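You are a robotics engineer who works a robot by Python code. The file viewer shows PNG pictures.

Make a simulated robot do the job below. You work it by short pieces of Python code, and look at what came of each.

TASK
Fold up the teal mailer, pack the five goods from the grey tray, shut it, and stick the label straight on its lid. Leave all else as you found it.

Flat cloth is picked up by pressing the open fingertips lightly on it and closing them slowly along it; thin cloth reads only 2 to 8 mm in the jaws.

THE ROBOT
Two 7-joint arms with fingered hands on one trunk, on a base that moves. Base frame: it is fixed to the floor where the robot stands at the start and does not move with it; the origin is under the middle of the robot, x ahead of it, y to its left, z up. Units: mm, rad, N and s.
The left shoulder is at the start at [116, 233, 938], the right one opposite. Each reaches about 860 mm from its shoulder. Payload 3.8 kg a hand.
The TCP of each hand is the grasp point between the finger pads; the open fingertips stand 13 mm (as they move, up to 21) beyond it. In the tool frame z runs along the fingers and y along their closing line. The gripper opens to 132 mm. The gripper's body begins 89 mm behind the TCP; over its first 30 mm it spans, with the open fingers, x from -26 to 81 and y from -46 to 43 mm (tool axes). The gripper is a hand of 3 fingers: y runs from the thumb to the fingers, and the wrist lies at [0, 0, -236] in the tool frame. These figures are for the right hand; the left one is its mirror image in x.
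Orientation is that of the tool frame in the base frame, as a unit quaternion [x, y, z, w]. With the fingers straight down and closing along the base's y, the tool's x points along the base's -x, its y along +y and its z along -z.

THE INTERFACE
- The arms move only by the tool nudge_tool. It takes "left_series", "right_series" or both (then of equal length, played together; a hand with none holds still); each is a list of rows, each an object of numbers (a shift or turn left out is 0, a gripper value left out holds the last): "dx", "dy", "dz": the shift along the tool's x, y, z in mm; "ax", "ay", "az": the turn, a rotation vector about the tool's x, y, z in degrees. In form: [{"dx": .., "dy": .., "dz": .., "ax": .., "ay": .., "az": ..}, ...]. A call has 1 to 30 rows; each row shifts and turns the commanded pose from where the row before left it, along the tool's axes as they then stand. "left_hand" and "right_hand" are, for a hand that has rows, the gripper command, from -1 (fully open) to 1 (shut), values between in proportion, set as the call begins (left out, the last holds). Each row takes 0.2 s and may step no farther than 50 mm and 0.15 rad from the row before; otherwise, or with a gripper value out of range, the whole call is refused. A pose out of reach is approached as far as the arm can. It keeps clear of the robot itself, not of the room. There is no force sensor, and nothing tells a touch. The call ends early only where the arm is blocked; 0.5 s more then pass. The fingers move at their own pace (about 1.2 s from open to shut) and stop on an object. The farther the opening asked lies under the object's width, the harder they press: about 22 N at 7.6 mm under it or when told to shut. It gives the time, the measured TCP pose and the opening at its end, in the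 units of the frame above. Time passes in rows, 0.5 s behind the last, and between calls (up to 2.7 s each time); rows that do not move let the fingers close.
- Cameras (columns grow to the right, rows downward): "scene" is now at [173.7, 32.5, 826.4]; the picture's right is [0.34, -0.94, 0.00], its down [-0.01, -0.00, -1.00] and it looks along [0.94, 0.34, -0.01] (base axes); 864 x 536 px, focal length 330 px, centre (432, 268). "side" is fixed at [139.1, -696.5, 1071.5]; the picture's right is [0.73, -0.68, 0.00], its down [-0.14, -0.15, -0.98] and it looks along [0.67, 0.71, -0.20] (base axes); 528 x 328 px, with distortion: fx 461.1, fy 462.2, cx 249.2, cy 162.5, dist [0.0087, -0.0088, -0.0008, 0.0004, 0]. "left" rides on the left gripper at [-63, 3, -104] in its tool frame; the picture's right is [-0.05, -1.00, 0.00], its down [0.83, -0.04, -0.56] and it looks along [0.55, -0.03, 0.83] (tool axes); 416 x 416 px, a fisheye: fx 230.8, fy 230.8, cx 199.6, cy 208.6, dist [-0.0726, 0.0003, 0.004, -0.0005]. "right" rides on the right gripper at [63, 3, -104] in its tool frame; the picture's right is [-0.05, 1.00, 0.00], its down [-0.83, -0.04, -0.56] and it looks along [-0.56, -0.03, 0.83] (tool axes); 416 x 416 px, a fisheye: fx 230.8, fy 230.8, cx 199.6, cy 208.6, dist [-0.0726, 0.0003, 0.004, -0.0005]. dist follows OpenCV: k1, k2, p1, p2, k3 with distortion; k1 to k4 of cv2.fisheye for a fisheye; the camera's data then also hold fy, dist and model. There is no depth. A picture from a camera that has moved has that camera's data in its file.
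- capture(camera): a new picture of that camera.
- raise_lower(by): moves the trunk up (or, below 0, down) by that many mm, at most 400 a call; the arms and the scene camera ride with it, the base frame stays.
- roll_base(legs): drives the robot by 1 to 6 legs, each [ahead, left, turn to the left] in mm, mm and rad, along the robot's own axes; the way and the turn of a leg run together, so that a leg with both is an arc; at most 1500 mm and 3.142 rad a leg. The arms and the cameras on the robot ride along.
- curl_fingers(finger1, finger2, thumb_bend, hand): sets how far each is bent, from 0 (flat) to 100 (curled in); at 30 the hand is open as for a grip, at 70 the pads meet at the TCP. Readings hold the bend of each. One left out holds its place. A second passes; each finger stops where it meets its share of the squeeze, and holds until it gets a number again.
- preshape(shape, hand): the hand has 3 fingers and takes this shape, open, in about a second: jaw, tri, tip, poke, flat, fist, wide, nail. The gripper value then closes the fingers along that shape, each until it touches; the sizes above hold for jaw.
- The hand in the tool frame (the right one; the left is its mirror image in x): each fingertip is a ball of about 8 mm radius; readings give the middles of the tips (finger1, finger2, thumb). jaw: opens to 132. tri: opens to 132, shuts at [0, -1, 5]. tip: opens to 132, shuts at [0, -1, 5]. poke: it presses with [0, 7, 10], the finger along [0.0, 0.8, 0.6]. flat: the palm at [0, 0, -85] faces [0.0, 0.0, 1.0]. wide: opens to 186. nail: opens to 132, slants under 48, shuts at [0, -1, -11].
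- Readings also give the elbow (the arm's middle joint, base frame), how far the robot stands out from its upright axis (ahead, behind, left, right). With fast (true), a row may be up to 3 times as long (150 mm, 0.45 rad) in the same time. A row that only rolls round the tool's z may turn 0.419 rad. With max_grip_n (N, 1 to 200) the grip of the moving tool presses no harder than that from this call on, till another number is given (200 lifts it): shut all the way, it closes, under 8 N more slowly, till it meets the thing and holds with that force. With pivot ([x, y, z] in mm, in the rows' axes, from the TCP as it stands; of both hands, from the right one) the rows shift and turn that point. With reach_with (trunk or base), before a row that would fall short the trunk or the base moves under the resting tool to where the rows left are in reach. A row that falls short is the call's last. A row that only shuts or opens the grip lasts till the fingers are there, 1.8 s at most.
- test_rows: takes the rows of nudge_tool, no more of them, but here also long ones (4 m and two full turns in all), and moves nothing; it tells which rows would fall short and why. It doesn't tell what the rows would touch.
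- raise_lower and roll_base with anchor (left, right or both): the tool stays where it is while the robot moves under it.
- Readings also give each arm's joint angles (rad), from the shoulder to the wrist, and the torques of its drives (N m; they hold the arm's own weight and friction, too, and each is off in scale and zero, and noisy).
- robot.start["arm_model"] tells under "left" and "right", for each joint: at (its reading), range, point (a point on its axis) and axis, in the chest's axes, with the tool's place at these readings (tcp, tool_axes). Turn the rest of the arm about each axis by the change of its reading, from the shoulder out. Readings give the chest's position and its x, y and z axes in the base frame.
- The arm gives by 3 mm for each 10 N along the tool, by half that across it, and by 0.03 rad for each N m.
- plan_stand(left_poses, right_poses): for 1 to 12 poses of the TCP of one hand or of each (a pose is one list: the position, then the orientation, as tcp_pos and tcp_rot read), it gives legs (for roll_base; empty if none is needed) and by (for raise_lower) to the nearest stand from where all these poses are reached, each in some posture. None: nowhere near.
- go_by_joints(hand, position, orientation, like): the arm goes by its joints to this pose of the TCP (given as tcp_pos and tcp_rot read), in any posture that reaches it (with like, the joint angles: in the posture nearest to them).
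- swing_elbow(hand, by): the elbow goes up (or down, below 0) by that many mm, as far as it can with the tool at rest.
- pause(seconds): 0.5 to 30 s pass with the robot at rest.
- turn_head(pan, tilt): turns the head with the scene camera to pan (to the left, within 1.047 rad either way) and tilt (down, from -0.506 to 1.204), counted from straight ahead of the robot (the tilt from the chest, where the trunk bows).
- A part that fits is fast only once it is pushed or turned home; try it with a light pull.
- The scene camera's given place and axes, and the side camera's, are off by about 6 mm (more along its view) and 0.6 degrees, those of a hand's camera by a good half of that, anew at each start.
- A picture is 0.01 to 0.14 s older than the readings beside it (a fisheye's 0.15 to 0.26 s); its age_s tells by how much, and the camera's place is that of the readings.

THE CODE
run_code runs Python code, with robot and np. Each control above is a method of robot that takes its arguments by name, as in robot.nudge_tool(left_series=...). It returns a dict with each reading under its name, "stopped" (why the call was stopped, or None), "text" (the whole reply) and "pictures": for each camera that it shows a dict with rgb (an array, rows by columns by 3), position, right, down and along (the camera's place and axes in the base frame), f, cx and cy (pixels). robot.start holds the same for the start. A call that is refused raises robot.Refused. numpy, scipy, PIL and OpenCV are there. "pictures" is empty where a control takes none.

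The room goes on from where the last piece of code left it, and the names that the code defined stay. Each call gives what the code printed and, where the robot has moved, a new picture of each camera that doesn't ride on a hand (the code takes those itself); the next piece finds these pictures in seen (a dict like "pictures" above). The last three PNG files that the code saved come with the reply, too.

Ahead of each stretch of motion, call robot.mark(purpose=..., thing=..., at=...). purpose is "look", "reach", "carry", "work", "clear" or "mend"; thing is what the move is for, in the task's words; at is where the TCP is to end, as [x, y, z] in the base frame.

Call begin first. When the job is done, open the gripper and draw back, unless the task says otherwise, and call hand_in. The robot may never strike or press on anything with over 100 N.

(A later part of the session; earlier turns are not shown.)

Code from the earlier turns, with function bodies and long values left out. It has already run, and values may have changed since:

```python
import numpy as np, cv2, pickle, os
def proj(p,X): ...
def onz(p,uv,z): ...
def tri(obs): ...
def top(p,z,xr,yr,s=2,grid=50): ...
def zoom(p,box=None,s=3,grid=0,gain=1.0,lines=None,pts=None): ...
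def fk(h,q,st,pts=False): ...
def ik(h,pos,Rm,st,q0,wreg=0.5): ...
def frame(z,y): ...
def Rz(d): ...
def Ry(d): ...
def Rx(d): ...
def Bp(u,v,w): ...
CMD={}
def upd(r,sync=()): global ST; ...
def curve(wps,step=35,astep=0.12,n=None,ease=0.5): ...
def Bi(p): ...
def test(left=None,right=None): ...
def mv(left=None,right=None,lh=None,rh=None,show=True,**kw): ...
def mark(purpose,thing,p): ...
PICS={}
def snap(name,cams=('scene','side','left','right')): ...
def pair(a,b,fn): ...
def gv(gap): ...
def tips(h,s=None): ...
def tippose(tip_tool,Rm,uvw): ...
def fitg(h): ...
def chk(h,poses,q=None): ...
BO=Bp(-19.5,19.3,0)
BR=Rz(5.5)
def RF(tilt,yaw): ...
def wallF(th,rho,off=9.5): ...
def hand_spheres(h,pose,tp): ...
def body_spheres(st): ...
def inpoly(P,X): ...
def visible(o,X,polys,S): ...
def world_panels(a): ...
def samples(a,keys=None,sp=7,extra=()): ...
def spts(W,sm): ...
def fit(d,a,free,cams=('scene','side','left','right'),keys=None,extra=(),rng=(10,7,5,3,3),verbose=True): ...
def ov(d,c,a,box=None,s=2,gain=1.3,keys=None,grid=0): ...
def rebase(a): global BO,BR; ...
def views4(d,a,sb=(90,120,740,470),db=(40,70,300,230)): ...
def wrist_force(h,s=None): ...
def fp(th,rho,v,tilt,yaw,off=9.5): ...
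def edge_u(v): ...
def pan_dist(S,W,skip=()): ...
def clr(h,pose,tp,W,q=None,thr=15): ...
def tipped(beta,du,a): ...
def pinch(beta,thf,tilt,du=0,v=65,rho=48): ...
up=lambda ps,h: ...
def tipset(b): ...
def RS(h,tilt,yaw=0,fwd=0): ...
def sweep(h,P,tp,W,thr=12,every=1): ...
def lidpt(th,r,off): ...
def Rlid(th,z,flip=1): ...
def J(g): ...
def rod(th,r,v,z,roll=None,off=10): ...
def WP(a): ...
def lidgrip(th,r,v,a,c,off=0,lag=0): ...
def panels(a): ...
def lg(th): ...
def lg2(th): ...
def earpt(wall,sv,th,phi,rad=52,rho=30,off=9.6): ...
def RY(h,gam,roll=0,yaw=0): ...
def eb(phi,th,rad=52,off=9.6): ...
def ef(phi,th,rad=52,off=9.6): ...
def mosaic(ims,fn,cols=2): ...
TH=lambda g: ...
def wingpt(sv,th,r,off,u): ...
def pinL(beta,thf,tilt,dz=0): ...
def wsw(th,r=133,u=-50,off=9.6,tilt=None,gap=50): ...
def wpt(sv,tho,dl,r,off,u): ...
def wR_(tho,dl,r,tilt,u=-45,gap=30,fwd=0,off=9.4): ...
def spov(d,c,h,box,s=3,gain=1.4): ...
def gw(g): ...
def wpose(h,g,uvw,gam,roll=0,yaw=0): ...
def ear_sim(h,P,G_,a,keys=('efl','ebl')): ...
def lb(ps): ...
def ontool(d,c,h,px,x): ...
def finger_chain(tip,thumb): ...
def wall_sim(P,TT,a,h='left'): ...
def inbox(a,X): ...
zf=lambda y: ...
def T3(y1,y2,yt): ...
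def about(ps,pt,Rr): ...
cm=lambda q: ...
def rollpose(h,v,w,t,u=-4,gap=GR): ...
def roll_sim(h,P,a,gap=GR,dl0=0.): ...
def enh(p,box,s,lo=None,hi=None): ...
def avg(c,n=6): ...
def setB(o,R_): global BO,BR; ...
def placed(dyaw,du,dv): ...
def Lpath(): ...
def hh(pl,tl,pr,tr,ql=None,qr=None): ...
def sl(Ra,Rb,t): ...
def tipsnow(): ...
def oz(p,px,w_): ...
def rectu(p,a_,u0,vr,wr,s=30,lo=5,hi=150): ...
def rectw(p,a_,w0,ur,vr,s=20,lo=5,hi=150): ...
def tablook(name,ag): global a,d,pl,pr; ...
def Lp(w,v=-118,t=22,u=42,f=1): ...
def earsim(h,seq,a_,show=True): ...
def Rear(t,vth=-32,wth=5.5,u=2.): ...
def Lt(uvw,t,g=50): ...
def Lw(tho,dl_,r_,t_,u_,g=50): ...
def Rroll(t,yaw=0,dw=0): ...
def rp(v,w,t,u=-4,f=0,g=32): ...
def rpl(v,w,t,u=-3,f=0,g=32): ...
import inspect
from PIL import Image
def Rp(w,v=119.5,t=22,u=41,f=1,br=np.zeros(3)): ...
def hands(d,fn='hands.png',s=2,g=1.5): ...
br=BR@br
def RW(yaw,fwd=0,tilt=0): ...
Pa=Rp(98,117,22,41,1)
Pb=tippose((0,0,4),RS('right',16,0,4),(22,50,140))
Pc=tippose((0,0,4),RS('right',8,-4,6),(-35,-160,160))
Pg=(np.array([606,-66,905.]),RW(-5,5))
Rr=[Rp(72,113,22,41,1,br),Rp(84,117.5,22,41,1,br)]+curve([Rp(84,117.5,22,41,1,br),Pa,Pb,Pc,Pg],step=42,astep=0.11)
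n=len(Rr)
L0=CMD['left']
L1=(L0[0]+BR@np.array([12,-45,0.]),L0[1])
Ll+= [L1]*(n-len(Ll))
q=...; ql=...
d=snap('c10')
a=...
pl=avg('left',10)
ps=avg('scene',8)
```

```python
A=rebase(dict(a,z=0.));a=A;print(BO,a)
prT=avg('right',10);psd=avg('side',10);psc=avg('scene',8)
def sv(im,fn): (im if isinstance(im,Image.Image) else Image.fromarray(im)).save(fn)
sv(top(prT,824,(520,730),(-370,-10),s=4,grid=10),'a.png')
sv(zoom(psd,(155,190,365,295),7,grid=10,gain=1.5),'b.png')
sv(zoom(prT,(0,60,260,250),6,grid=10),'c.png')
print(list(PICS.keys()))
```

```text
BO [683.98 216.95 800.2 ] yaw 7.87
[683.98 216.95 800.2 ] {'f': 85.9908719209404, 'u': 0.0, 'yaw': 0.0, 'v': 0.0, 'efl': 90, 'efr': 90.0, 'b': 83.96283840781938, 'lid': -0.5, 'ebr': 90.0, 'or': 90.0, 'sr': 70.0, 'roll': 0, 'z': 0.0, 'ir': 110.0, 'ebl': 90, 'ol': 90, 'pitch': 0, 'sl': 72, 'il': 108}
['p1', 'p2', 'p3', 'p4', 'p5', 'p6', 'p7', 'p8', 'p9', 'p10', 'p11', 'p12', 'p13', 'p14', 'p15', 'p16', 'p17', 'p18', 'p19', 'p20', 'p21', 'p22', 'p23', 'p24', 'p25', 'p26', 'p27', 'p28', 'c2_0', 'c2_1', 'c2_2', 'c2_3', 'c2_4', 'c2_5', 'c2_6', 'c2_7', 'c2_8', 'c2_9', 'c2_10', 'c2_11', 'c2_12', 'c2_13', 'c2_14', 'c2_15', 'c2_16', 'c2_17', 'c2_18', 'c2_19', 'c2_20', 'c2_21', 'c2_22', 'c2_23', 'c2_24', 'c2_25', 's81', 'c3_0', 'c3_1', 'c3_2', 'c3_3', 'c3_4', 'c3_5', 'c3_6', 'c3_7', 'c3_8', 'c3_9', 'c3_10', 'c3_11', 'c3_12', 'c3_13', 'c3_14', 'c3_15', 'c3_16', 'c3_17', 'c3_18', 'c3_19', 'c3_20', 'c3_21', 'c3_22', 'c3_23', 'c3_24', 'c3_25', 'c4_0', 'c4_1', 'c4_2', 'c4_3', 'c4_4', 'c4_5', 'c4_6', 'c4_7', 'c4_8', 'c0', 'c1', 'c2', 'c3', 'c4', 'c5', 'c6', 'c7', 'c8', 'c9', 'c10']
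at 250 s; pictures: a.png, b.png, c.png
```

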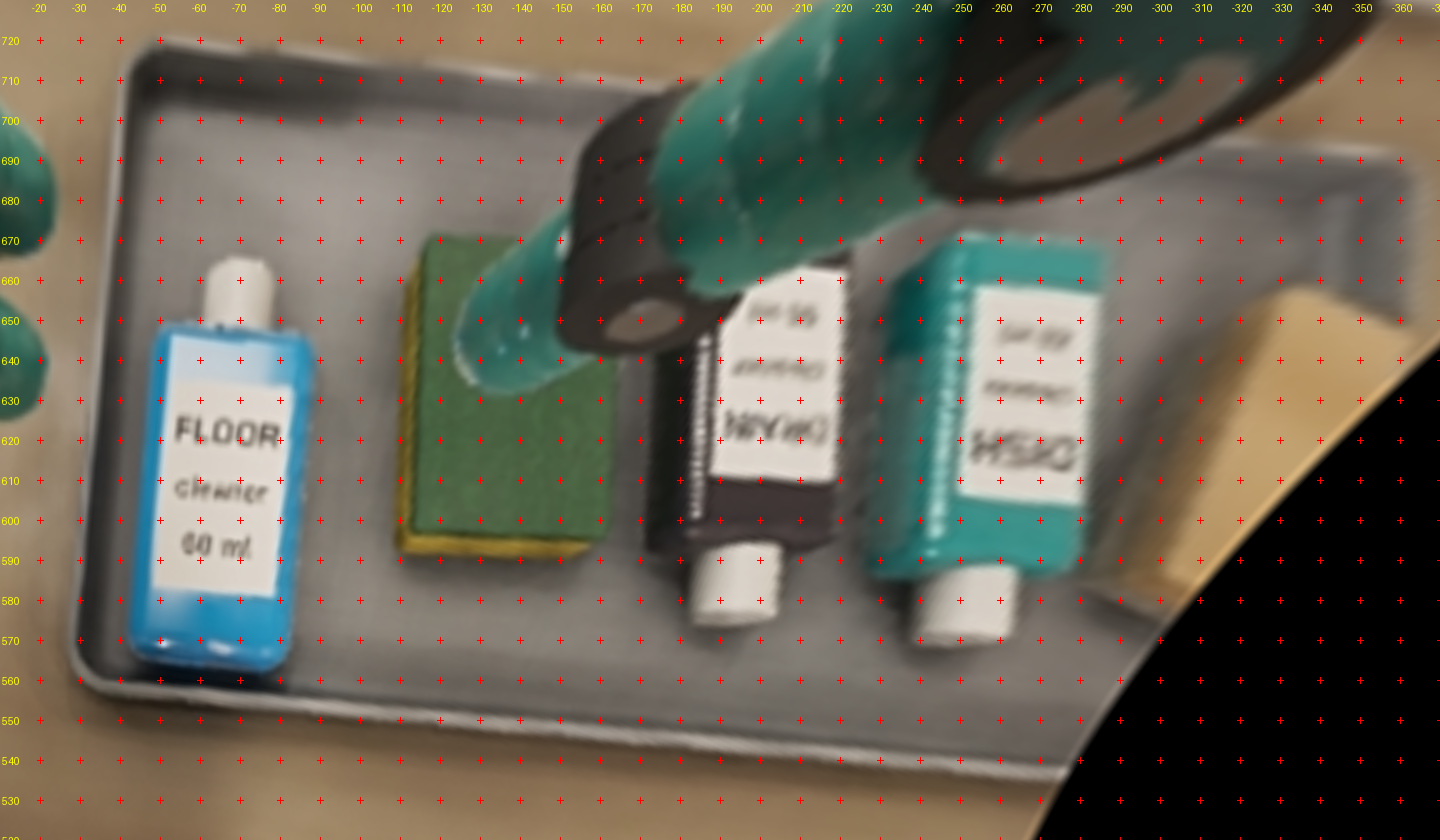

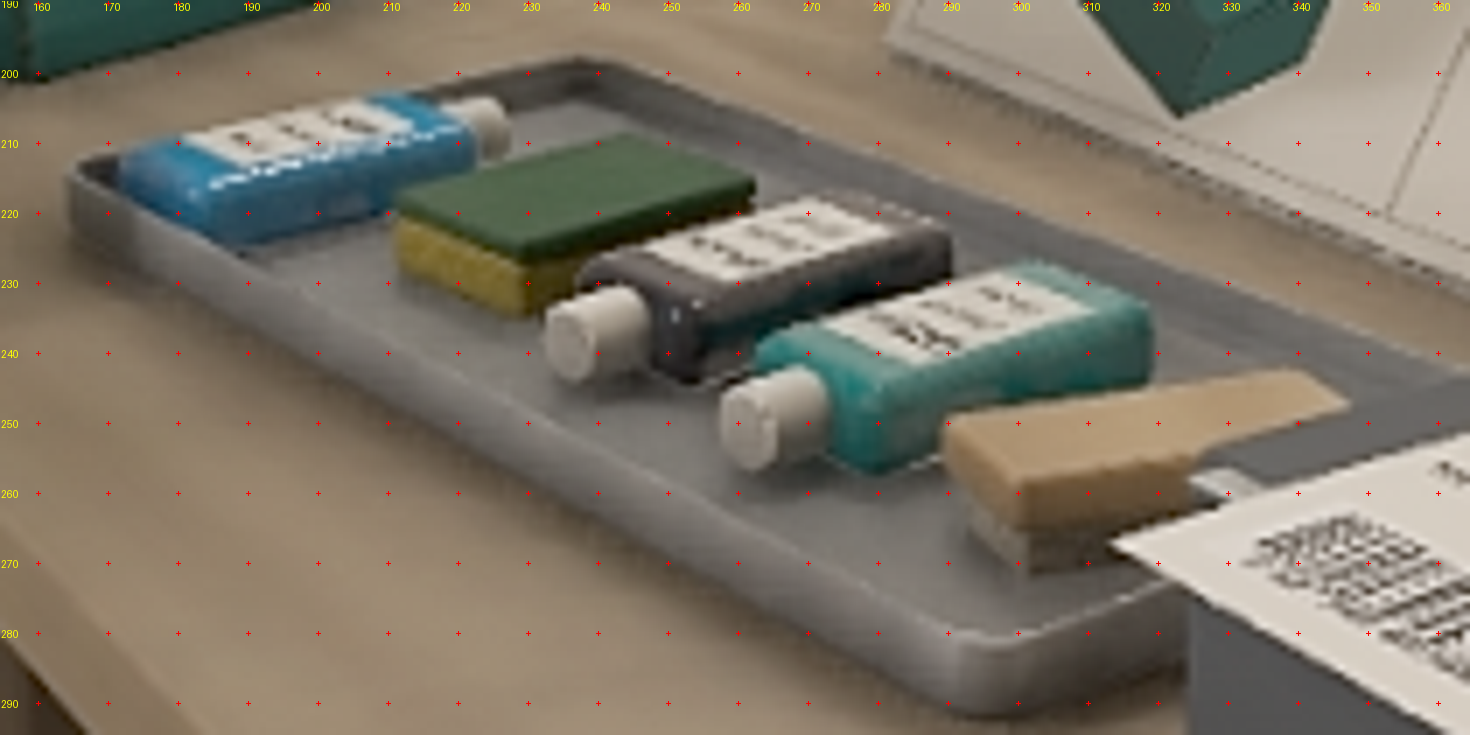

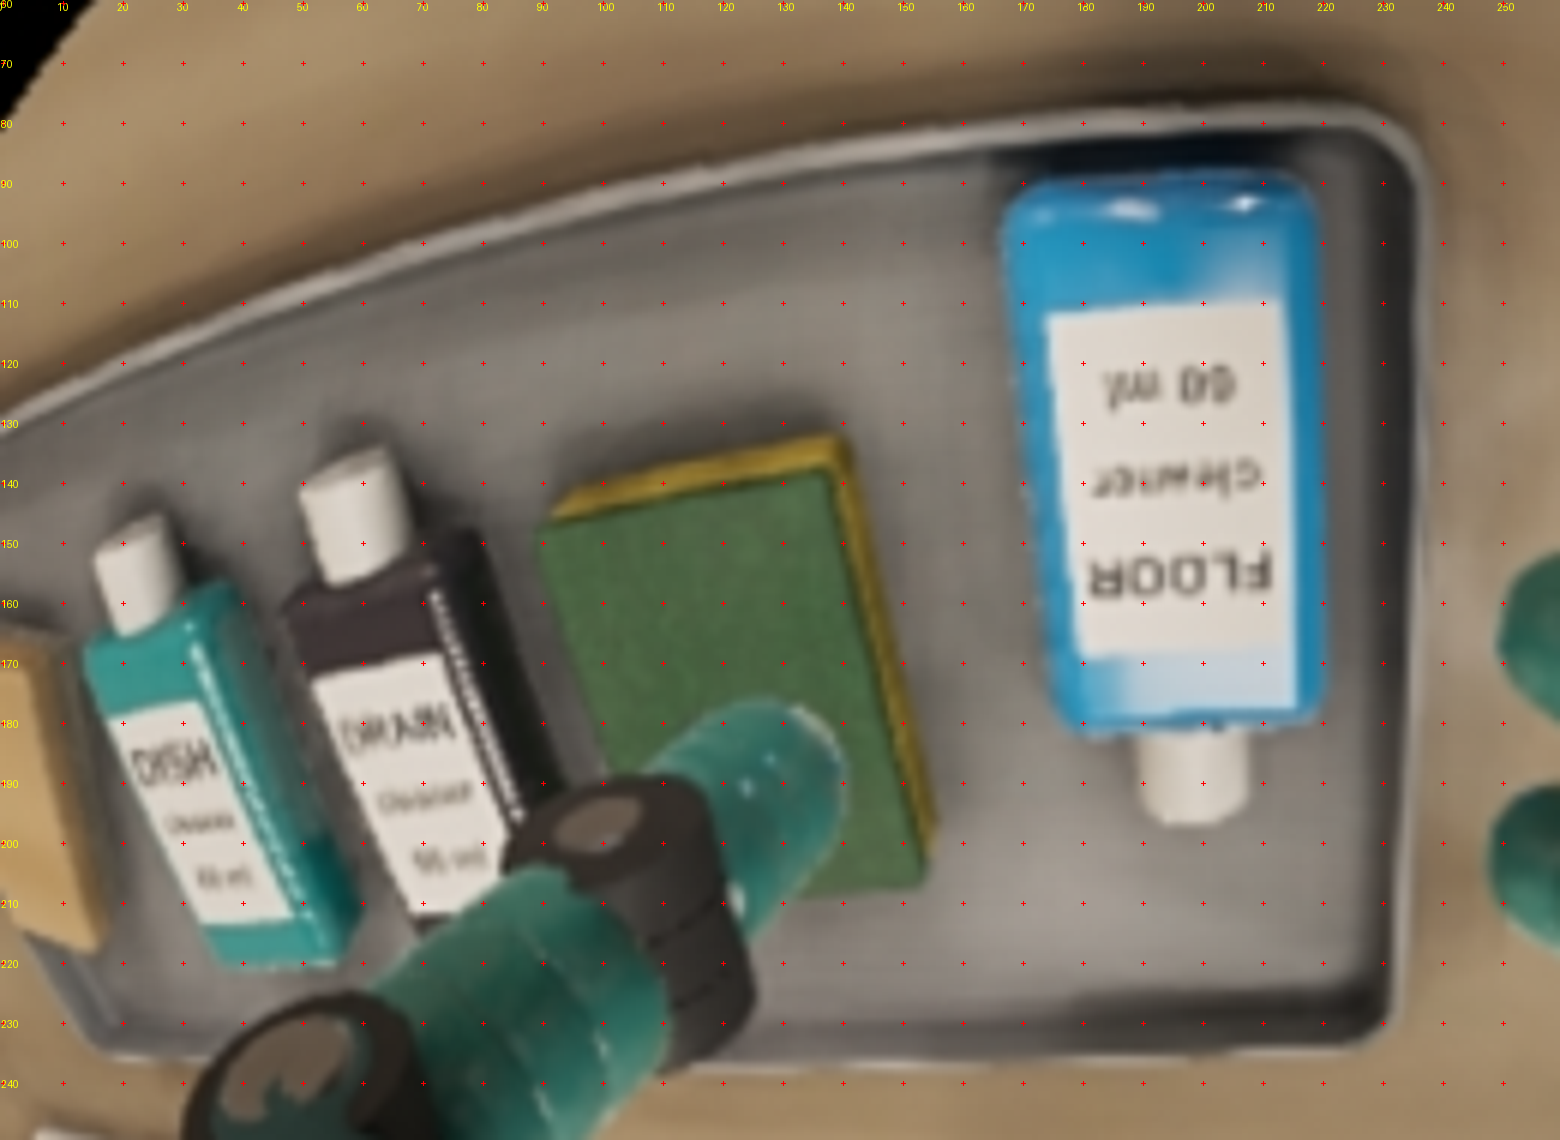

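```python
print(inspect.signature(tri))
sv(zoom(psc,(710,340,864,536),6,grid=10,gain=1.3),'a.png')
# earlier pictures that show the tray
for k in PICS:
    p=PICS[k].get('scene') if isinstance(PICS[k],dict) else None
    if p is not None:
        uv=np.array(proj(p,np.array([[612,-66,824.],[616,-330,824]])))
        if (uv[:,0]>0).all() and (uv[:,0]<864).all() and (uv[:,1]<536).all(): print(k,uv.round(0).tolist(),np.round(p['position']))
```

```text
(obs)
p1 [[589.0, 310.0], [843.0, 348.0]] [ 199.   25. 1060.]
at 250 s; pictures: a.png
```

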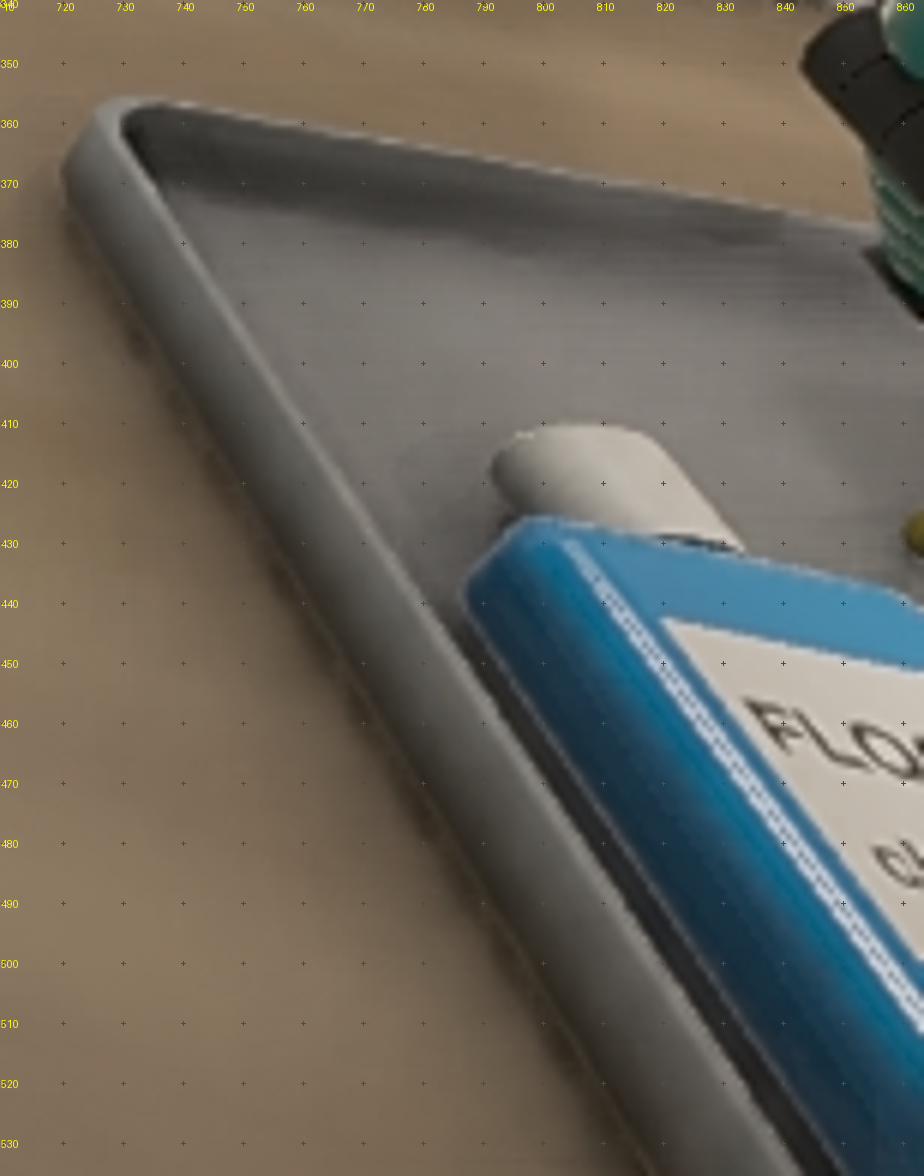

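```python
def S7(x,y): return (155+x/7-0.5,190+y/7-0.5)
def R6(x,y): return (x/6-0.5,60+y/6-0.5)
def C6(x,y): return (710+x/6-0.5,340+y/6-0.5)
pts={
'blue label far-left':[(prT,R6(1294,650)),(psc,C6(660,618)),(psd,S7(358,101))],
'blue label far-right':[(prT,R6(1080,657)),(psd,S7(420,127))],
'blue label near-left':[(prT,R6(1281,300)),(psd,S7(180,135))],
'blue label near-right':[(prT,R6(1046,314)),(psd,S7(238,165))],
'sponge top near-left':[(prT,R6(830,470)),(psd,S7(397,198))],
'sponge top near-right':[(prT,R6(536,530)),(psd,S7(523,240))],
'sponge top far-left':[(prT,R6(924,886)),(psd,S7(628,134))],
'sponge bot near-left':[(prT,R6(845,436)),(psd,S7(399,272))],
'drain label near-left':[(prT,R6(441,654)),(psd,S7(640,243))],
'drain label near-right':[(prT,R6(312,680)),(psd,S7(735,281))],
'dish label near-left':[(prT,R6(196,700)),(psd,S7(820,320))],
'dish label near-right':[(prT,R6(104,716)),(psd,S7(928,366))],
'dish label far-left':[(prT,R6(294,922)),(psd,S7(990,274))],
'dish label far-right':[(prT,R6(203,925)),(psd,S7(1094,314))],
'brush top near-left':[(prT,R6(28,650)),(psd,S7(945,420))],
'brush top far-left':[(prT,R6(92,950)),(psd,S7(1285,369))],
'rim far-left corner':[(prT,R6(1388,1035)),(psc,C6(126,104)),(psd,S7(580,58))],
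}
for k,o in pts.items():
    print(k,tri(o))
# rim height: left rim line seen by the right camera and the scene camera
for z in (816,818,820,822,824):
    A1=onz(prT,R6(1414,500),z);A2=onz(prT,R6(1402,900),z);B=onz(psc,C6(480,680),z)
    A1,A2,B=map(np.ravel,(A1,A2,B))
    y=A1[1]+(A2[1]-A1[1])*(B[0]-A1[0])/(A2[0]-A1[0]);print(z,B.round(1),round(y,1))
```

```text
blue label far-left (array([636.11, -52.85, 824.26]), [array([-0.9, -0.1]), array([-1.3, -0.7]), array([-0.2, -0.1])])
blue label far-right (array([632.84, -83.12, 824.57]), [array([-0. ,  0.1]), array([-0.,  0.])])
blue label near-left (array([583.34, -48.16, 825.03]), [array([-0.2,  0.4]), array([-0.2,  0.1])])
blue label near-right (array([580.15, -78.16, 825.19]), [array([ 0.1, -0.3]), array([ 0.1, -0. ])])
sponge top near-left (array([ 599.31, -114.12,  820.61]), [array([-0.4,  1.2]), array([-0.6,  0.3])])
sponge top near-right (array([ 597.02, -162.73,  822.77]), [array([-0.4,  1.4]), array([-0.7,  0.5])])
sponge top far-left (array([ 672.82, -117.68,  822.02]), [array([-0. ,  0.1]), array([-0.,  0.])])
sponge bot near-left (array([ 599.33, -115.65,  802.74]), [array([-0.1,  0.2]), array([-0.1,  0.1])])
drain label near-left (array([ 611.83, -187.1 ,  825.1 ]), [array([-0.2,  0.7]), array([-0.3,  0.3])])
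drain label near-right (array([ 610.62, -218.52,  824.36]), [array([-0.3,  1.1]), array([-0.6,  0.5])])
dish label near-left (array([ 606.34, -249.14,  825.29]), [array([-0.1,  0.5]), array([-0.3,  0.3])])
dish label near-right (array([ 603.75, -281.51,  824.43]), [array([-0.3,  1.1]), array([-0.7,  0.7])])
dish label far-left (array([ 658.14, -252.88,  824.79]), [array([ 0.2, -0.7]), array([ 0.4, -0.4])])
dish label far-right (array([ 655.97, -283.78,  824.1 ]), [array([ 0.1, -0.3]), array([ 0.1, -0.2])])
brush top near-left (array([ 584.93, -301.51,  823.01]), [array([-0.6,  2.3]), array([-1.5,  1.4])])
brush top far-left (array([ 657.11, -332.31,  824.95]), [array([-0. ,  0.1]), array([-0. ,  0.1])])
rim far-left corner (array([722.88, -43.54, 817.87]), [array([-1.1, -0.2]), array([-1.6,  0.5]), array([-0. , -0.7])])
816 [629.5 -34.6 816. ] -32.9
818 [627.9 -32.6 818. ] -33.1
820 [626.4 -30.6 820. ] -33.3
822 [624.9 -28.6 822. ] -33.5
824 [623.4 -26.7 824. ] -33.6
at 250 s; pictures: none, as the robot has not moved
```

```python
W=WP(a)
for k in ('b','lid','dl','dr','tuck','f'):
    print(k,[Bi(x).round(1).tolist() for x in W[k]])
def lidframe(b,lid):
    # hinge point and axes (box coords): s along the lid, n = inner normal
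    br_=np.radians(b);H=np.array([76+73*np.cos(br_),0,1.3+73*np.sin(br_)])
    t=np.radians(b+lid);s=np.array([np.cos(t),0,np.sin(t)]);n=np.array([-np.sin(t),0,np.cos(t)])
    return H,s,n
def flapgrip(h,b,lid,phi,t=30,s0=112,d0=38,inner='thumb',back=0):
    sg=1 if h=='left' else -1
    H,s,n=lidframe(b,lid);o=np.array([0,sg,0.]);p=np.radians(phi)
    dd=np.cos(p)*o+np.sin(p)*n;nn=-np.sin(p)*o+np.cos(p)*n   # nn: inner normal of the flap
    z=-(np.cos(np.radians(t))*s+np.sin(np.radians(t))*dd);y=-nn if inner=='thumb' else nn
    P=H+109*o+s0*s+d0*dd-(4+back)*z
    return (Bp(*P),BR@frame(z,y))
def traj(h,t,inner):
    T=[flapgrip(h,84,0,0,t,inner=inner,back=50)]+[flapgrip(h,84,0,p,t,inner=inner) for p in (0,24,48,72,95)]+[flapgrip(h,90,l,95,t,inner=inner) for l in (5,20,35,50)]
    return T
import itertools
for h in ('left','right'):
  for inner in ('thumb','fingers'):
    for t in (20,35):
      T=traj(h,t,inner)
      q0=np.array(ST[h+'_joint angles'])
      for d7 in (0,-np.pi,np.pi):
        q=q0.copy();q[6]=np.clip(q[6]+d7,-2.9,2.9);out=[]
        for P in T:
            q,e=ik(h,*P,ST,q,0.5);out.append((q.copy(),e))
        if max(o[1] for o in out)<1:
            print(h,inner,t,d7,'\n  ',out[0][0],'\n  ',out[5][0],'\n  ',out[-1][0]);break
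      else: print(h,inner,t,'fails',[round(float(o[1]),1) for o in out])
```

```text
b [[76.3, -117.5, 1.1], [84.0, -117.5, 74.2], [84.0, 117.5, 74.2], [76.3, 117.5, 1.1], [76.3, -117.5, 1.1]]
lid [[84.0, -109.0, 74.2], [101.2, -109.0, 224.2], [101.2, 109.0, 224.2], [84.0, 109.0, 74.2], [84.0, -109.0, 74.2]]
dl [[84.3, 109.0, 76.7], [84.5, 121.0, 78.2], [85.3, 134.0, 85.1], [86.8, 147.0, 98.0], [89.0, 161.0, 117.9], [91.5, 172.5, 139.8], [97.7, 172.5, 193.4], [100.3, 109.0, 216.3], [84.3, 109.0, 76.7]]
dr [[84.3, -109.0, 76.7], [84.5, -121.0, 78.2], [85.3, -134.0, 85.1], [86.8, -147.0, 98.0], [89.0, -161.0, 117.9], [91.5, -172.5, 139.8], [97.7, -172.5, 193.4], [100.3, -109.0, 216.3], [84.3, -109.0, 76.7]]
tuck [[101.2, -104.5, 224.2], [106.9, -103.0, 273.9], [108.2, -98.0, 284.8], [108.7, -87.0, 289.8], [108.7, 87.0, 289.8], [108.2, 98.0, 284.8], [106.9, 103.0, 273.9], [101.2, 104.5, 224.2], [101.2, -104.5, 224.2]]
f [[-76.3, -117.5, 1.1], [-81.4, -117.5, 73.9], [-81.4, 117.5, 73.9], [-76.3, 117.5, 1.1], [-76.3, -117.5, 1.1]]
left thumb 20 -3.141592653589793 
   [ 1.3   0.81 -0.55  1.36 -1.57  1.87 -2.31] 
   [ 1.25  0.64 -0.68  1.84 -2.08  2.01 -0.29] 
   [ 1.9   0.28 -2.3   2.4  -2.68  2.01  1.41]
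left thumb 35 -3.141592653589793 
   [ 1.13  0.83 -0.36  1.37 -1.48  1.78 -2.4 ] 
   [ 1.16  0.63 -0.7   2.06 -2.36  2.01 -0.25] 
   [ 2.03 -0.21 -2.56  2.24 -2.31  2.01  1.91]
left fingers 20 fails [0.0, 0.0, 0.0, 0.0, 0.0, 0.0, 0.0, 7.7, 32.7, 89.0]
left fingers 35 fails [0.0, 0.0, 0.0, 0.0, 0.0, 0.0, 2.4, 22.1, 77.8, 135.3]
right thumb 20 0 
   [ 1.57  0.92 -1.07  1.24  1.9  -1.62  0.66] 
   [ 1.62  0.87 -1.22  1.81  1.4  -1.54  2.9 ] 
   [ 0.66  0.68 -1.24  2.44 -0.55 -1.73  3.  ]
right thumb 35 0 
   [ 1.43  1.   -0.98  1.23  2.07 -1.51  0.53] 
   [ 1.41  0.83 -1.02  2.04  1.01 -1.69  3.  ] 
   [ 0.42  0.62 -1.19  2.29 -1.   -1.47  3.  ]
right fingers 20 0 
   [ 1.49  0.87 -0.9   1.23  1.78 -1.7  -2.46] 
   [ 1.48  0.81 -1.02  1.81  1.3  -1.7  -0.28] 
   [ 1.13  0.74 -1.68  2.44 -0.33 -1.94  0.32]
right fingers 35 0 
   [ 1.32  0.92 -0.73  1.22  1.89 -1.63 -2.56] 
   [ 1.29  0.75 -0.86  2.03  0.92 -1.81 -0.23] 
   [ 0.97  0.69 -1.71  2.3  -0.77 -1.93  0.23]
at 250 s; pictures: none, as the robot has not moved
```

```python
def traj2(h,t,tend,lidend=42):
    T=[flapgrip(h,84,0,0,t,inner='fingers',back=50)]+[flapgrip(h,84+6*p/95,0,p,t,inner='fingers') for p in (0,16,32,48,64,80,95)]
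    T+=[flapgrip(h,90,l,93,t+(tend-t)*l/lidend,inner='fingers') for l in np.linspace(0,lidend,5)[1:]]
    return T
Lup=(Bp(-20,135,130),CMD['left'][1])
for t,te in ((45,5),(45,20),(45,35),(30,5)):
    T=traj2('left',t,te);q=np.array(ST['left_joint angles']);o=[]
    for P in curve([CMD['left'],Lup,T[0]],n=8)+T:
        q,e=ik('left',*P,ST,q,0.5);o.append((q.copy(),round(float(e),1)))
    print(t,te,o[8],o[15],o[-1],sep='\n   ')
    test(left=[Lup]+T)
```

```text
45
   5
   (array([ 0.85,  1.19, -0.47,  2.11, -1.57,  1.26,  1.86]), 0.0)
   (array([ 1.06,  0.94, -0.44,  1.36, -1.26,  1.59,  0.64]), 0.0)
   (array([ 0.9 ,  0.66, -0.94,  2.47, -2.86,  2.  ,  3.  ]), 11.4)
left hand would fall short: row 11, 12, 13 (row 11: joint 6, 7 at its end (1 is at the shoulder); short by 23.0 mm and 0.017 rad; another posture of the arm reaches the last pose; with reach_with the robot looks for a place from which the rows are in reach)
left fingertips at the last pose, as now bent (base frame): [[636.0, 291.0, 924.0], [652.0, 295.0, 942.0], [634.0, 345.0, 932.0]]
45
   20
   (array([ 0.85,  1.19, -0.47,  2.11, -1.57,  1.26,  1.86]), 0.0)
   (array([ 1.06,  0.94, -0.44,  1.36, -1.26,  1.59,  0.64]), 0.0)
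   (array([ 0.95,  0.74, -0.99,  2.51, -2.86,  1.93,  3.  ]), 56.5)
left hand would fall short: row 11, 12, 13 (row 11: joint 5, 6, 7 at its end (1 is at the shoulder); short by 23.0 mm and 0.07 rad; another posture of the arm reaches the last pose; with reach_with the robot looks for a place from which the rows are in reach)
left fingertips at the last pose, as now bent (base frame): [[639.0, 292.0, 923.0], [650.0, 295.0, 944.0], [634.0, 345.0, 932.0]]
45
   35
   (array([ 0.85,  1.19, -0.47,  2.11, -1.57,  1.26,  1.86]), 0.0)
   (array([ 1.06,  0.94, -0.44,  1.36, -1.26,  1.59,  0.64]), 0.0)
   (array([ 1.02,  0.79, -1.04,  2.51, -2.86,  1.9 ,  3.  ]), 102.4)
left hand would fall short: row 10, 11, 12, 13 (row 10: joint 5, 6, 7 at its end (1 is at the shoulder); short by 8.0 mm and 0.052 rad; another posture of the arm reaches the last pose; with reach_with the robot looks for a place from which the rows are in reach)
left fingertips at the last pose, as now bent (base frame): [[642.0, 292.0, 922.0], [647.0, 294.0, 945.0], [634.0, 345.0, 932.0]]
30
   5
   (array([ 0.99,  1.14, -0.54,  2.07, -1.58,  1.42,  1.91]), 0.0)
   (array([ 1.24,  0.92, -0.58,  1.37, -1.4 ,  1.7 ,  0.76]), 0.0)
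   (array([ 0.9 ,  0.66, -0.94,  2.47, -2.86,  2.  ,  3.  ]), 11.4)
left hand would fall short: row 11, 12, 13 (row 11: joint 6, 7 at its end (1 is at the shoulder); short by 23.0 mm and 0.07 rad; another posture of the arm reaches the last pose; with reach_with the robot looks for a place from which the rows are in reach)
left fingertips at the last pose, as now bent (base frame): [[637.0, 292.0, 924.0], [652.0, 295.0, 942.0], [634.0, 345.0, 932.0]]
at 250 s; pictures: scene, side
```

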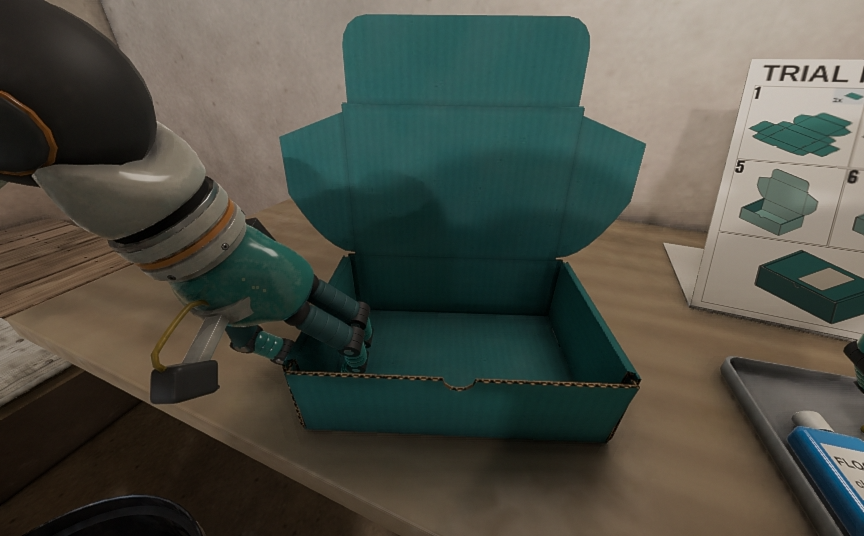

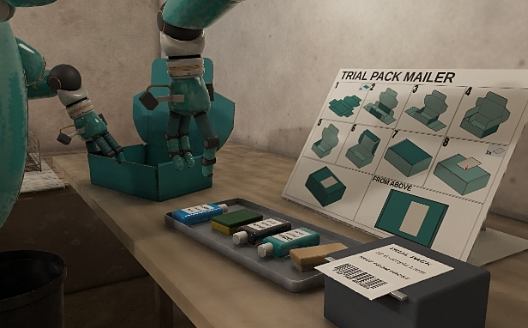

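```python
hd=ST['robot x, y, heading'][2];fw=np.array([np.cos(hd),np.sin(hd),0]);lf=np.array([-np.sin(hd),np.cos(hd),0])
def shift(T,dv): return [(p+dv,R_) for p,R_ in T]
for back,side in ((80,0),(80,40),(110,30)):
  for t,te in ((45,5),(45,20),(35,0)):
    T=shift(traj2('left',t,te,45),back*fw+side*lf);q=np.array(ST['left_joint angles']);o=[]
    for P in curve([CMD['left'],Lup,T[0]],n=8)+T:
        q,e=ik('left',*P,ST,q,0.5);o.append((q.copy(),round(float(e),1)))
    print(back,side,t,te,o[len(o)-12],o[-5],o[-1],sep='\n   ')
    test(left=[Lup]+T)
```

```text
80
   0
   45
   5
   (array([ 1.33,  0.76, -0.54,  0.79, -1.35,  1.68,  0.37]), 0.0)
   (array([ 1.04,  0.54, -0.68,  2.01, -2.81,  1.87,  2.7 ]), 0.0)
   (array([ 0.98,  0.72, -0.98,  2.26, -2.86,  1.76,  3.  ]), 7.6)
left hand would fall short: row 13 (row 13: joint 5, 7 at its end (1 is at the shoulder); short by 18.0 mm and 0.017 rad; another posture of the arm reaches the last pose; with reach_with the robot looks for a place from which the rows are in reach)
left fingertips at the last pose, as now bent (base frame): [[714.0, 299.0, 919.0], [729.0, 302.0, 938.0], [711.0, 353.0, 927.0]]
80
   0
   45
   20
   (array([ 1.33,  0.76, -0.54,  0.79, -1.35,  1.68,  0.37]), 0.0)
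   (array([ 1.04,  0.54, -0.68,  2.01, -2.81,  1.87,  2.7 ]), 0.0)
   (array([ 1.03,  0.8 , -1.03,  2.28, -2.86,  1.69,  3.  ]), 54.2)
left hand would fall short: row 11, 12, 13 (row 11: joint 5, 7 at its end (1 is at the shoulder); short by 11.0 mm and 0.035 rad; another posture of the arm reaches the last pose; with reach_with the robot looks for a place from which the rows are in reach)
left fingertips at the last pose, as now bent (base frame): [[716.0, 299.0, 918.0], [726.0, 302.0, 939.0], [711.0, 353.0, 927.0]]
80
   0
   35
   0
   (array([ 1.42,  0.74, -0.63,  0.8 , -1.44,  1.72,  0.44]), 0.0)
   (array([ 1.18,  0.62, -0.73,  1.91, -2.5 ,  1.85,  2.78]), 0.0)
   (array([ 0.95,  0.68, -0.9 ,  2.23, -2.82,  1.79,  2.94]), 0.0)
every row is in reach
left fingertips at the last pose, as now bent (base frame): [[713.0, 299.0, 920.0], [729.0, 303.0, 937.0], [711.0, 353.0, 927.0]]
80
   40
   45
   5
   (array([ 1.35,  0.79, -0.53,  0.68, -1.35,  1.74,  0.27]), 0.0)
   (array([ 0.98,  0.63, -0.62,  2.06, -2.77,  1.83,  2.66]), 0.0)
   (array([ 0.92,  0.85, -0.95,  2.32, -2.86,  1.68,  3.  ]), 3.0)
left hand would fall short: row 13 (row 13: joint 5, 7 at its end (1 is at the shoulder); short by 8.0 mm and 0.017 rad; another posture of the arm reaches the last pose; with reach_with the robot looks for a place from which the rows are in reach)
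left fingertips at the last pose, as now bent (base frame): [[710.0, 339.0, 919.0], [725.0, 342.0, 938.0], [707.0, 392.0, 927.0]]
80
   40
   45
   20
   (array([ 1.35,  0.79, -0.53,  0.68, -1.35,  1.74,  0.27]), 0.0)
   (array([ 0.98,  0.63, -0.62,  2.06, -2.77,  1.83,  2.66]), 0.0)
   (array([ 0.96,  0.92, -0.98,  2.34, -2.86,  1.61,  3.  ]), 50.4)
left hand would fall short: row 11, 12, 13 (row 11: joint 5, 7 at its end (1 is at the shoulder); short by 7.0 mm and 0.017 rad; another posture of the arm reaches the last pose; with reach_with the robot looks for a place from which the rows are in reach)
left fingertips at the last pose, as now bent (base frame): [[712.0, 339.0, 918.0], [722.0, 342.0, 939.0], [707.0, 392.0, 927.0]]
80
   40
   35
   0
   (array([ 1.43,  0.78, -0.62,  0.72, -1.44,  1.76,  0.34]), 0.0)
   (array([ 1.12,  0.72, -0.68,  1.96, -2.47,  1.82,  2.74]), 0.0)
   (array([ 0.87,  0.79, -0.82,  2.29, -2.8 ,  1.73,  2.89]), 0.0)
every row is in reach
left fingertips at the last pose, as now bent (base frame): [[709.0, 339.0, 920.0], [725.0, 342.0, 937.0], [707.0, 393.0, 927.0]]
110
   30
   45
   5
   (array([ 1.62,  0.67, -1.28,  0.19, -0.77,  1.7 , -0.  ]), 4.8)
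   (array([ 1.33,  0.86, -1.07,  1.95, -2.49,  1.55,  3.  ]), 0.0)
   (array([ 0.98,  0.82, -0.98,  2.21, -2.86,  1.63,  3.  ]), 0.0)
every row is in reach
left fingertips at the last pose, as now bent (base frame): [[741.0, 332.0, 920.0], [755.0, 335.0, 938.0], [738.0, 385.0, 928.0]]
110
   30
   45
   20
   (array([ 1.62,  0.67, -1.28,  0.19, -0.77,  1.7 , -0.  ]), 4.8)
   (array([ 1.33,  0.86, -1.07,  1.95, -2.49,  1.55,  3.  ]), 0.0)
   (array([ 1.02,  0.89, -1.02,  2.23, -2.86,  1.56,  3.  ]), 47.0)
left hand would fall short: row 12, 13 (row 12: joint 5, 7 at its end (1 is at the shoulder); short by 26.0 mm and 0.105 rad; another posture of the arm reaches the last pose; with reach_with the robot looks for a place from which the rows are in reach)
left fingertips at the last pose, as now bent (base frame): [[743.0, 332.0, 918.0], [753.0, 335.0, 940.0], [738.0, 385.0, 927.0]]
110
   30
   35
   0
   (array([ 1.68,  0.62, -1.2 ,  0.19, -1.02,  1.71,  0.06]), 3.2)
   (array([ 1.54,  0.92, -1.25,  1.84, -2.17,  1.43,  3.  ]), 0.0)
   (array([ 1.03,  0.84, -0.97,  2.18, -2.71,  1.62,  3.  ]), 0.0)
every row is in reach
left fingertips at the last pose, as now bent (base frame): [[740.0, 332.0, 920.0], [756.0, 335.0, 937.0], [738.0, 386.0, 927.0]]
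at 250 s; pictures: scene, side
```

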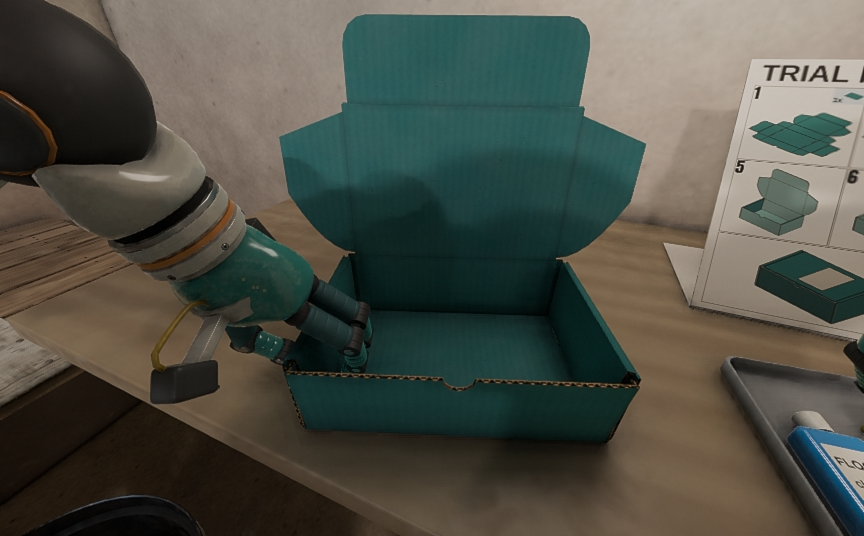

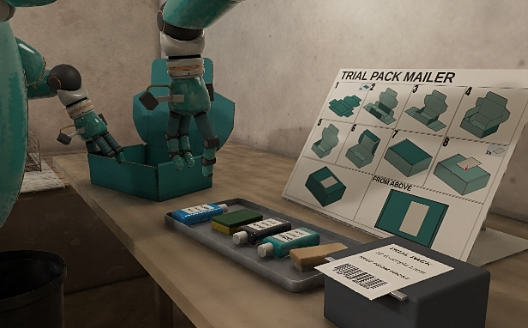

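```python
def fkq(h,q): 
    o=fk(h,q,ST,True);return o[0],o[1]
def jpath(h,q0,q1,n=15,g=40):
    p0=fkq(h,q0)[0];p1=fkq(h,q1)[0];out=[];dev=0;low=1e9;mc={}
    for s in np.linspace(0,1,n):
        q=q0+(q1-q0)*s;p,Rm=fkq(h,q);e=(p1-p0)/np.linalg.norm(p1-p0);t=np.clip((p-p0)@e,0,np.linalg.norm(p1-p0))
        dev=max(dev,np.linalg.norm(p-p0-t*e));low=min(low,p[2])
        for k,v in clr(h,(p,Rm),J(g),W,q,thr=60).items(): mc[k]=min(mc.get(k,99),v[0])
        out.append(p.round(0).tolist())
    return round(dev),round(low-min(p0[2],p1[2])),mc,out
qn=np.array([1.3,0.95,-0.75,1.3,1.9,-1.6,-2.4])
for Pw0 in [(Bp(-45,200,140),RS('left',25,0,15)),(Bp(-30,260,150),RS('left',30,-20,15))]:
    q=np.array(ST['left_joint angles'])
    for P in curve([CMD['left'],(Bp(-25,135,120),CMD['left'][1]),Pw0],n=8): q,e=ik('left',*P,ST,q,0.5)
    for off in [(-20,110,40),(-80,130,20),(-40,170,0)]:
        Pw=flapgrip('left',84,0,0,45,inner='fingers');Pw=(Pw[0]+BR@np.array(off),Pw[1])
        q1,e=ik('left',*Pw,ST,qn,0.5)
        r_=jpath('left',q,q1);print(q,q1,round(e,1),r_[:3]);print('    ',r_[3][::2])
```

```text
[ 0.63  1.31 -0.45  2.31 -1.73  1.21  2.59] [ 1.02  1.18 -0.54  1.38  2.09 -1.56 -2.65] 0.0 (222, 0, {'tuck': np.float64(54.5)})
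     [[612.0, 409.0, 940.0], [635.0, 324.0, 1032.0], [715.0, 328.0, 1151.0], [820.0, 420.0, 1210.0], [891.0, 530.0, 1167.0], [889.0, 580.0, 1067.0], [821.0, 547.0, 1000.0], [723.0, 485.0, 1028.0]]
[ 0.63  1.31 -0.45  2.31 -1.73  1.21  2.59] [ 0.77  1.33 -0.43  1.62  2.17 -1.46 -2.66] 0.0 (238, 0, {})
     [[612.0, 409.0, 940.0], [617.0, 325.0, 1025.0], [683.0, 325.0, 1136.0], [780.0, 407.0, 1191.0], [846.0, 514.0, 1149.0], [839.0, 570.0, 1052.0], [764.0, 550.0, 984.0], [661.0, 496.0, 1008.0]]
[ 0.63  1.31 -0.45  2.31 -1.73  1.21  2.59] [ 0.87  1.25 -0.5   1.34  2.13 -1.58 -2.82] 0.0 (251, 0, {'tuck': np.float64(46.6)})
     [[612.0, 409.0, 940.0], [635.0, 330.0, 1026.0], [720.0, 345.0, 1137.0], [825.0, 450.0, 1184.0], [884.0, 576.0, 1129.0], [864.0, 637.0, 1021.0], [787.0, 606.0, 954.0], [695.0, 541.0, 988.0]]
[ 0.53  1.33 -0.29  1.99 -1.31  1.32  1.81] [ 1.02  1.18 -0.54  1.38  2.09 -1.56 -2.65] 0.0 (251, 0, {})
     [[619.0, 470.0, 950.0], [684.0, 400.0, 1065.0], [771.0, 427.0, 1177.0], [855.0, 519.0, 1215.0], [902.0, 602.0, 1160.0], [891.0, 614.0, 1063.0], [824.0, 556.0, 1004.0], [723.0, 485.0, 1028.0]]
[ 0.53  1.33 -0.29  1.99 -1.31  1.32  1.81] [ 0.77  1.33 -0.43  1.62  2.17 -1.46 -2.66] 0.0 (262, 0, {})
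     [[619.0, 470.0, 950.0], [667.0, 398.0, 1059.0], [742.0, 418.0, 1166.0], [819.0, 502.0, 1202.0], [862.0, 584.0, 1149.0], [844.0, 605.0, 1053.0], [768.0, 560.0, 990.0], [661.0, 496.0, 1008.0]]
[ 0.53  1.33 -0.29  1.99 -1.31  1.32  1.81] [ 0.87  1.25 -0.5   1.34  2.13 -1.58 -2.82] 0.0 (263, 0, {})
     [[619.0, 470.0, 950.0], [684.0, 407.0, 1059.0], [773.0, 445.0, 1163.0], [854.0, 551.0, 1189.0], [890.0, 648.0, 1123.0], [864.0, 670.0, 1019.0], [789.0, 615.0, 959.0], [695.0, 541.0, 988.0]]
at 250 s; pictures: none, as the robot has not moved
```

```python
print(ST['stands out'])
tp=np.array(tips('right'))
sv(zoom(prT,(90,120,330,250),6,grid=0,pts=tp),'a.png')
print(np.array(proj(prT,tp)).round(1))
# circles of the tip balls
from PIL import ImageDraw
im=Image.open('a.png').convert('RGB');dr=ImageDraw.Draw(im)
for X in tp:
    v=X-np.array(prT['position']);v/=np.linalg.norm(v);e1=np.cross(v,[0,0,1.]);e1/=np.linalg.norm(e1);e2=np.cross(v,e1)
    C=np.array([X+8*(np.cos(t)*e1+np.sin(t)*e2) for t in np.linspace(0,2*np.pi,30)]);uv=np.array(proj(prT,C))
    dr.line([((x+0.5-90)*6,(y+0.5-120)*6) for x,y in uv],fill=(255,0,0))
im.save('a.png')
Lw=flapgrip('left',84,0,0,35,inner='fingers');Lw=(Lw[0]+BR@np.array([-10,95,40.]),Lw[1])
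L0=CMD['left'];print(Bi(L0[0]).round(1),Bi(Lw[0]).round(1))
Lout=curve([L0,(L0[0]+BR@np.array([-8,4,50.]),L0[1]),(L0[0]+BR@np.array([-12,14,95.]),L0[1]),(Bp(10,200,180),sl(L0[1],Lw[1],0.45)),Lw],step=38,astep=0.125)
q=np.array(ST['left_joint angles'])
for P in Lout:
    q,e=ik('left',*P,ST,q,0.5);print(Bi(P[0]).round(0),clr('left',P,J(36),W,q),q)
```

```text
[431.0, 280.0, 520.0, 598.0]
[[261.4 164.1]
 [260.  202.9]
 [124.  193.4]]
[-16.6 118.8  20.5] [ 85.7 244.3 228.5]
[-20. 120.  38.] {'efl': (np.float64(14.7), 'f2.14'), 'ol': (np.float64(14.6), 'th.14'), 'il': (np.float64(11.0), 'f2.14')} [ 0.82  0.91 -0.87  2.17 -2.25  1.38  2.81]
[-23. 122.  59.] {'efl': (np.float64(12.8), 'f2.14'), 'sl': (np.float64(12.5), 'f1.13'), 'il': (np.float64(9.1), 'f2.14')} [ 0.85  0.93 -0.84  2.21 -2.21  1.42  2.83]
[-26. 125.  85.] {'efl': (np.float64(12.6), 'f2.14'), 'ol': (np.float64(13.4), 'f2.14'), 'sl': (np.float64(6.9), 'f2.14'), 'il': (np.float64(6.9), 'f2.14')} [ 0.88  0.96 -0.8   2.26 -2.14  1.46  2.85]
[-29. 132. 113.] {} [ 0.92  1.   -0.75  2.29 -2.06  1.49  2.86]
[-27. 141. 129.] {} [ 0.91  1.06 -0.71  2.3  -1.99  1.45  2.74]
[-22. 152. 143.] {} [ 0.9   1.12 -0.65  2.28 -1.9   1.39  2.57]
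[-14. 166. 155.] {} [ 0.87  1.18 -0.6   2.25 -1.8   1.34  2.37]
[ -6. 180. 164.] {} [ 0.85  1.22 -0.55  2.19 -1.7   1.3   2.16]
[  4. 192. 174.] {} [ 0.83  1.24 -0.51  2.12 -1.6   1.29  1.94]
[ 12. 203. 183.] {} [ 0.83  1.25 -0.47  2.05 -1.52  1.31  1.73]
[ 22. 211. 192.] {} [ 0.84  1.24 -0.45  1.97 -1.44  1.34  1.54]
[ 32. 219. 200.] {} [ 0.86  1.22 -0.44  1.88 -1.39  1.39  1.36]
[ 42. 226. 207.] {} [ 0.9   1.2  -0.43  1.79 -1.34  1.45  1.2 ]
[ 52. 232. 213.] {} [ 0.94  1.17 -0.43  1.7  -1.31  1.51  1.05]
[ 62. 236. 219.] {} [ 0.98  1.14 -0.44  1.61 -1.3   1.57  0.92]
[ 71. 240. 223.] {} [ 1.02  1.11 -0.45  1.52 -1.29  1.62  0.8 ]
[ 79. 242. 226.] {} [ 1.06  1.08 -0.47  1.44 -1.29  1.67  0.7 ]
[ 86. 244. 229.] {} [ 1.1   1.06 -0.48  1.38 -1.29  1.71  0.62]
at 250 s; pictures: a.png
```

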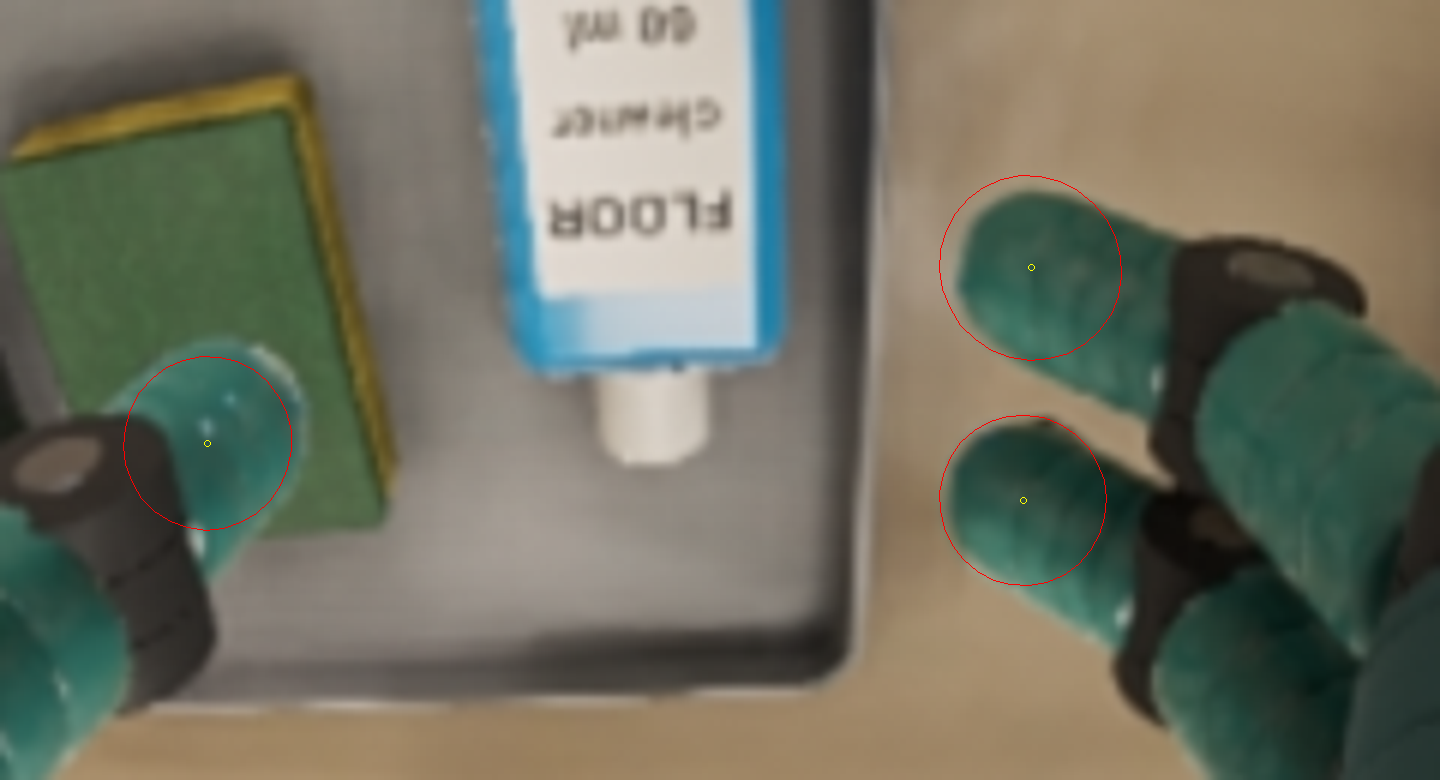

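```python
Lout=curve([L0,(L0[0]+BR@np.array([-8,3,50.]),L0[1]),(L0[0]+BR@np.array([-12,10,95.]),L0[1]),(Bp(10,200,180),sl(L0[1],Lw[1],0.45)),Lw],step=45,astep=0.14)
print(len(Lout))
yb=-5.2;Rb=RW(yb,0)
ex=np.array([np.cos(np.radians(yb)),np.sin(np.radians(yb)),0]);ey=np.array([-ex[1],ex[0],0])
Cb=np.array([608.1,-66.4,0]);bR=np.array([-1.2,-0.3,-0.6])
def Gb(dx,dy,ztip): return (Cb+dx*ex+dy*ey+np.array([0,0,ztip+4.5])-bR,Rb)
Rr=curve([CMD['right'],Gb(-12,-1.5,850),Gb(-13,-1.5,831)],n=7)
mark('reach','blue bottle in the tray (left hand draws out of the mailer)',Rr[-1][0])
r=mv(left=Lout,right=Rr,rh=gv(48))
d=snap('g1');pr=avg('right',6)
sv(top(pr,822,(545,690),(-130,-15),s=6,grid=10),'a.png')
print(np.array(tips('right')).round(1))
```

```text
16
t 254.1 stopped: None chest [242.2, 174.1, 1177.0]
left box [ 78.2 245.2 229.8] err [-7.5  1.   1.3] fkerr [-5.3 -0.3  0. ] rot [ 0.1 -0.7  0.6] F [ 0.8  0.5 -0.1] gap 35.8 wide [59.0, 59.0, 59.0]
   tips [[50.7, 251.6, 220.6], [53.1, 232.0, 235.0], [105.3, 243.5, 223.8]] tool [[-12.1, 26.5, 5.8], [12.3, 25.6, 5.1], [-0.3, -27.5, 4.0]] q [1.084, 1.094, -0.499, 1.428, -1.262, 1.663, 0.635]
right box [-125.4 -270.5   36. ] err [ 0.3 -1.8  0.1] fkerr [-0.2 -1.4 -1.5] rot [-0.2  0.2  0.2] F [-0.   0.   0.5] gap 48.2 jaw [56.0, 56.0, 55.0]
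   tips [[-129.7, -237.6, 30.0], [-107.6, -242.8, 30.6], [-133.4, -302.3, 31.9]] tool [[11.5, 31.2, 5.9], [-11.2, 31.0, 5.3], [0.7, -32.7, 4.2]] q [1.084, 1.391, -1.271, 2.279, 1.292, -1.276, -0.213]
[[ 588.1  -36.1  830.2]
 [ 610.7  -38.3  830.8]
 [ 593.2 -100.7  832.1]]
at 254 s; pictures: scene, side, a.png
```

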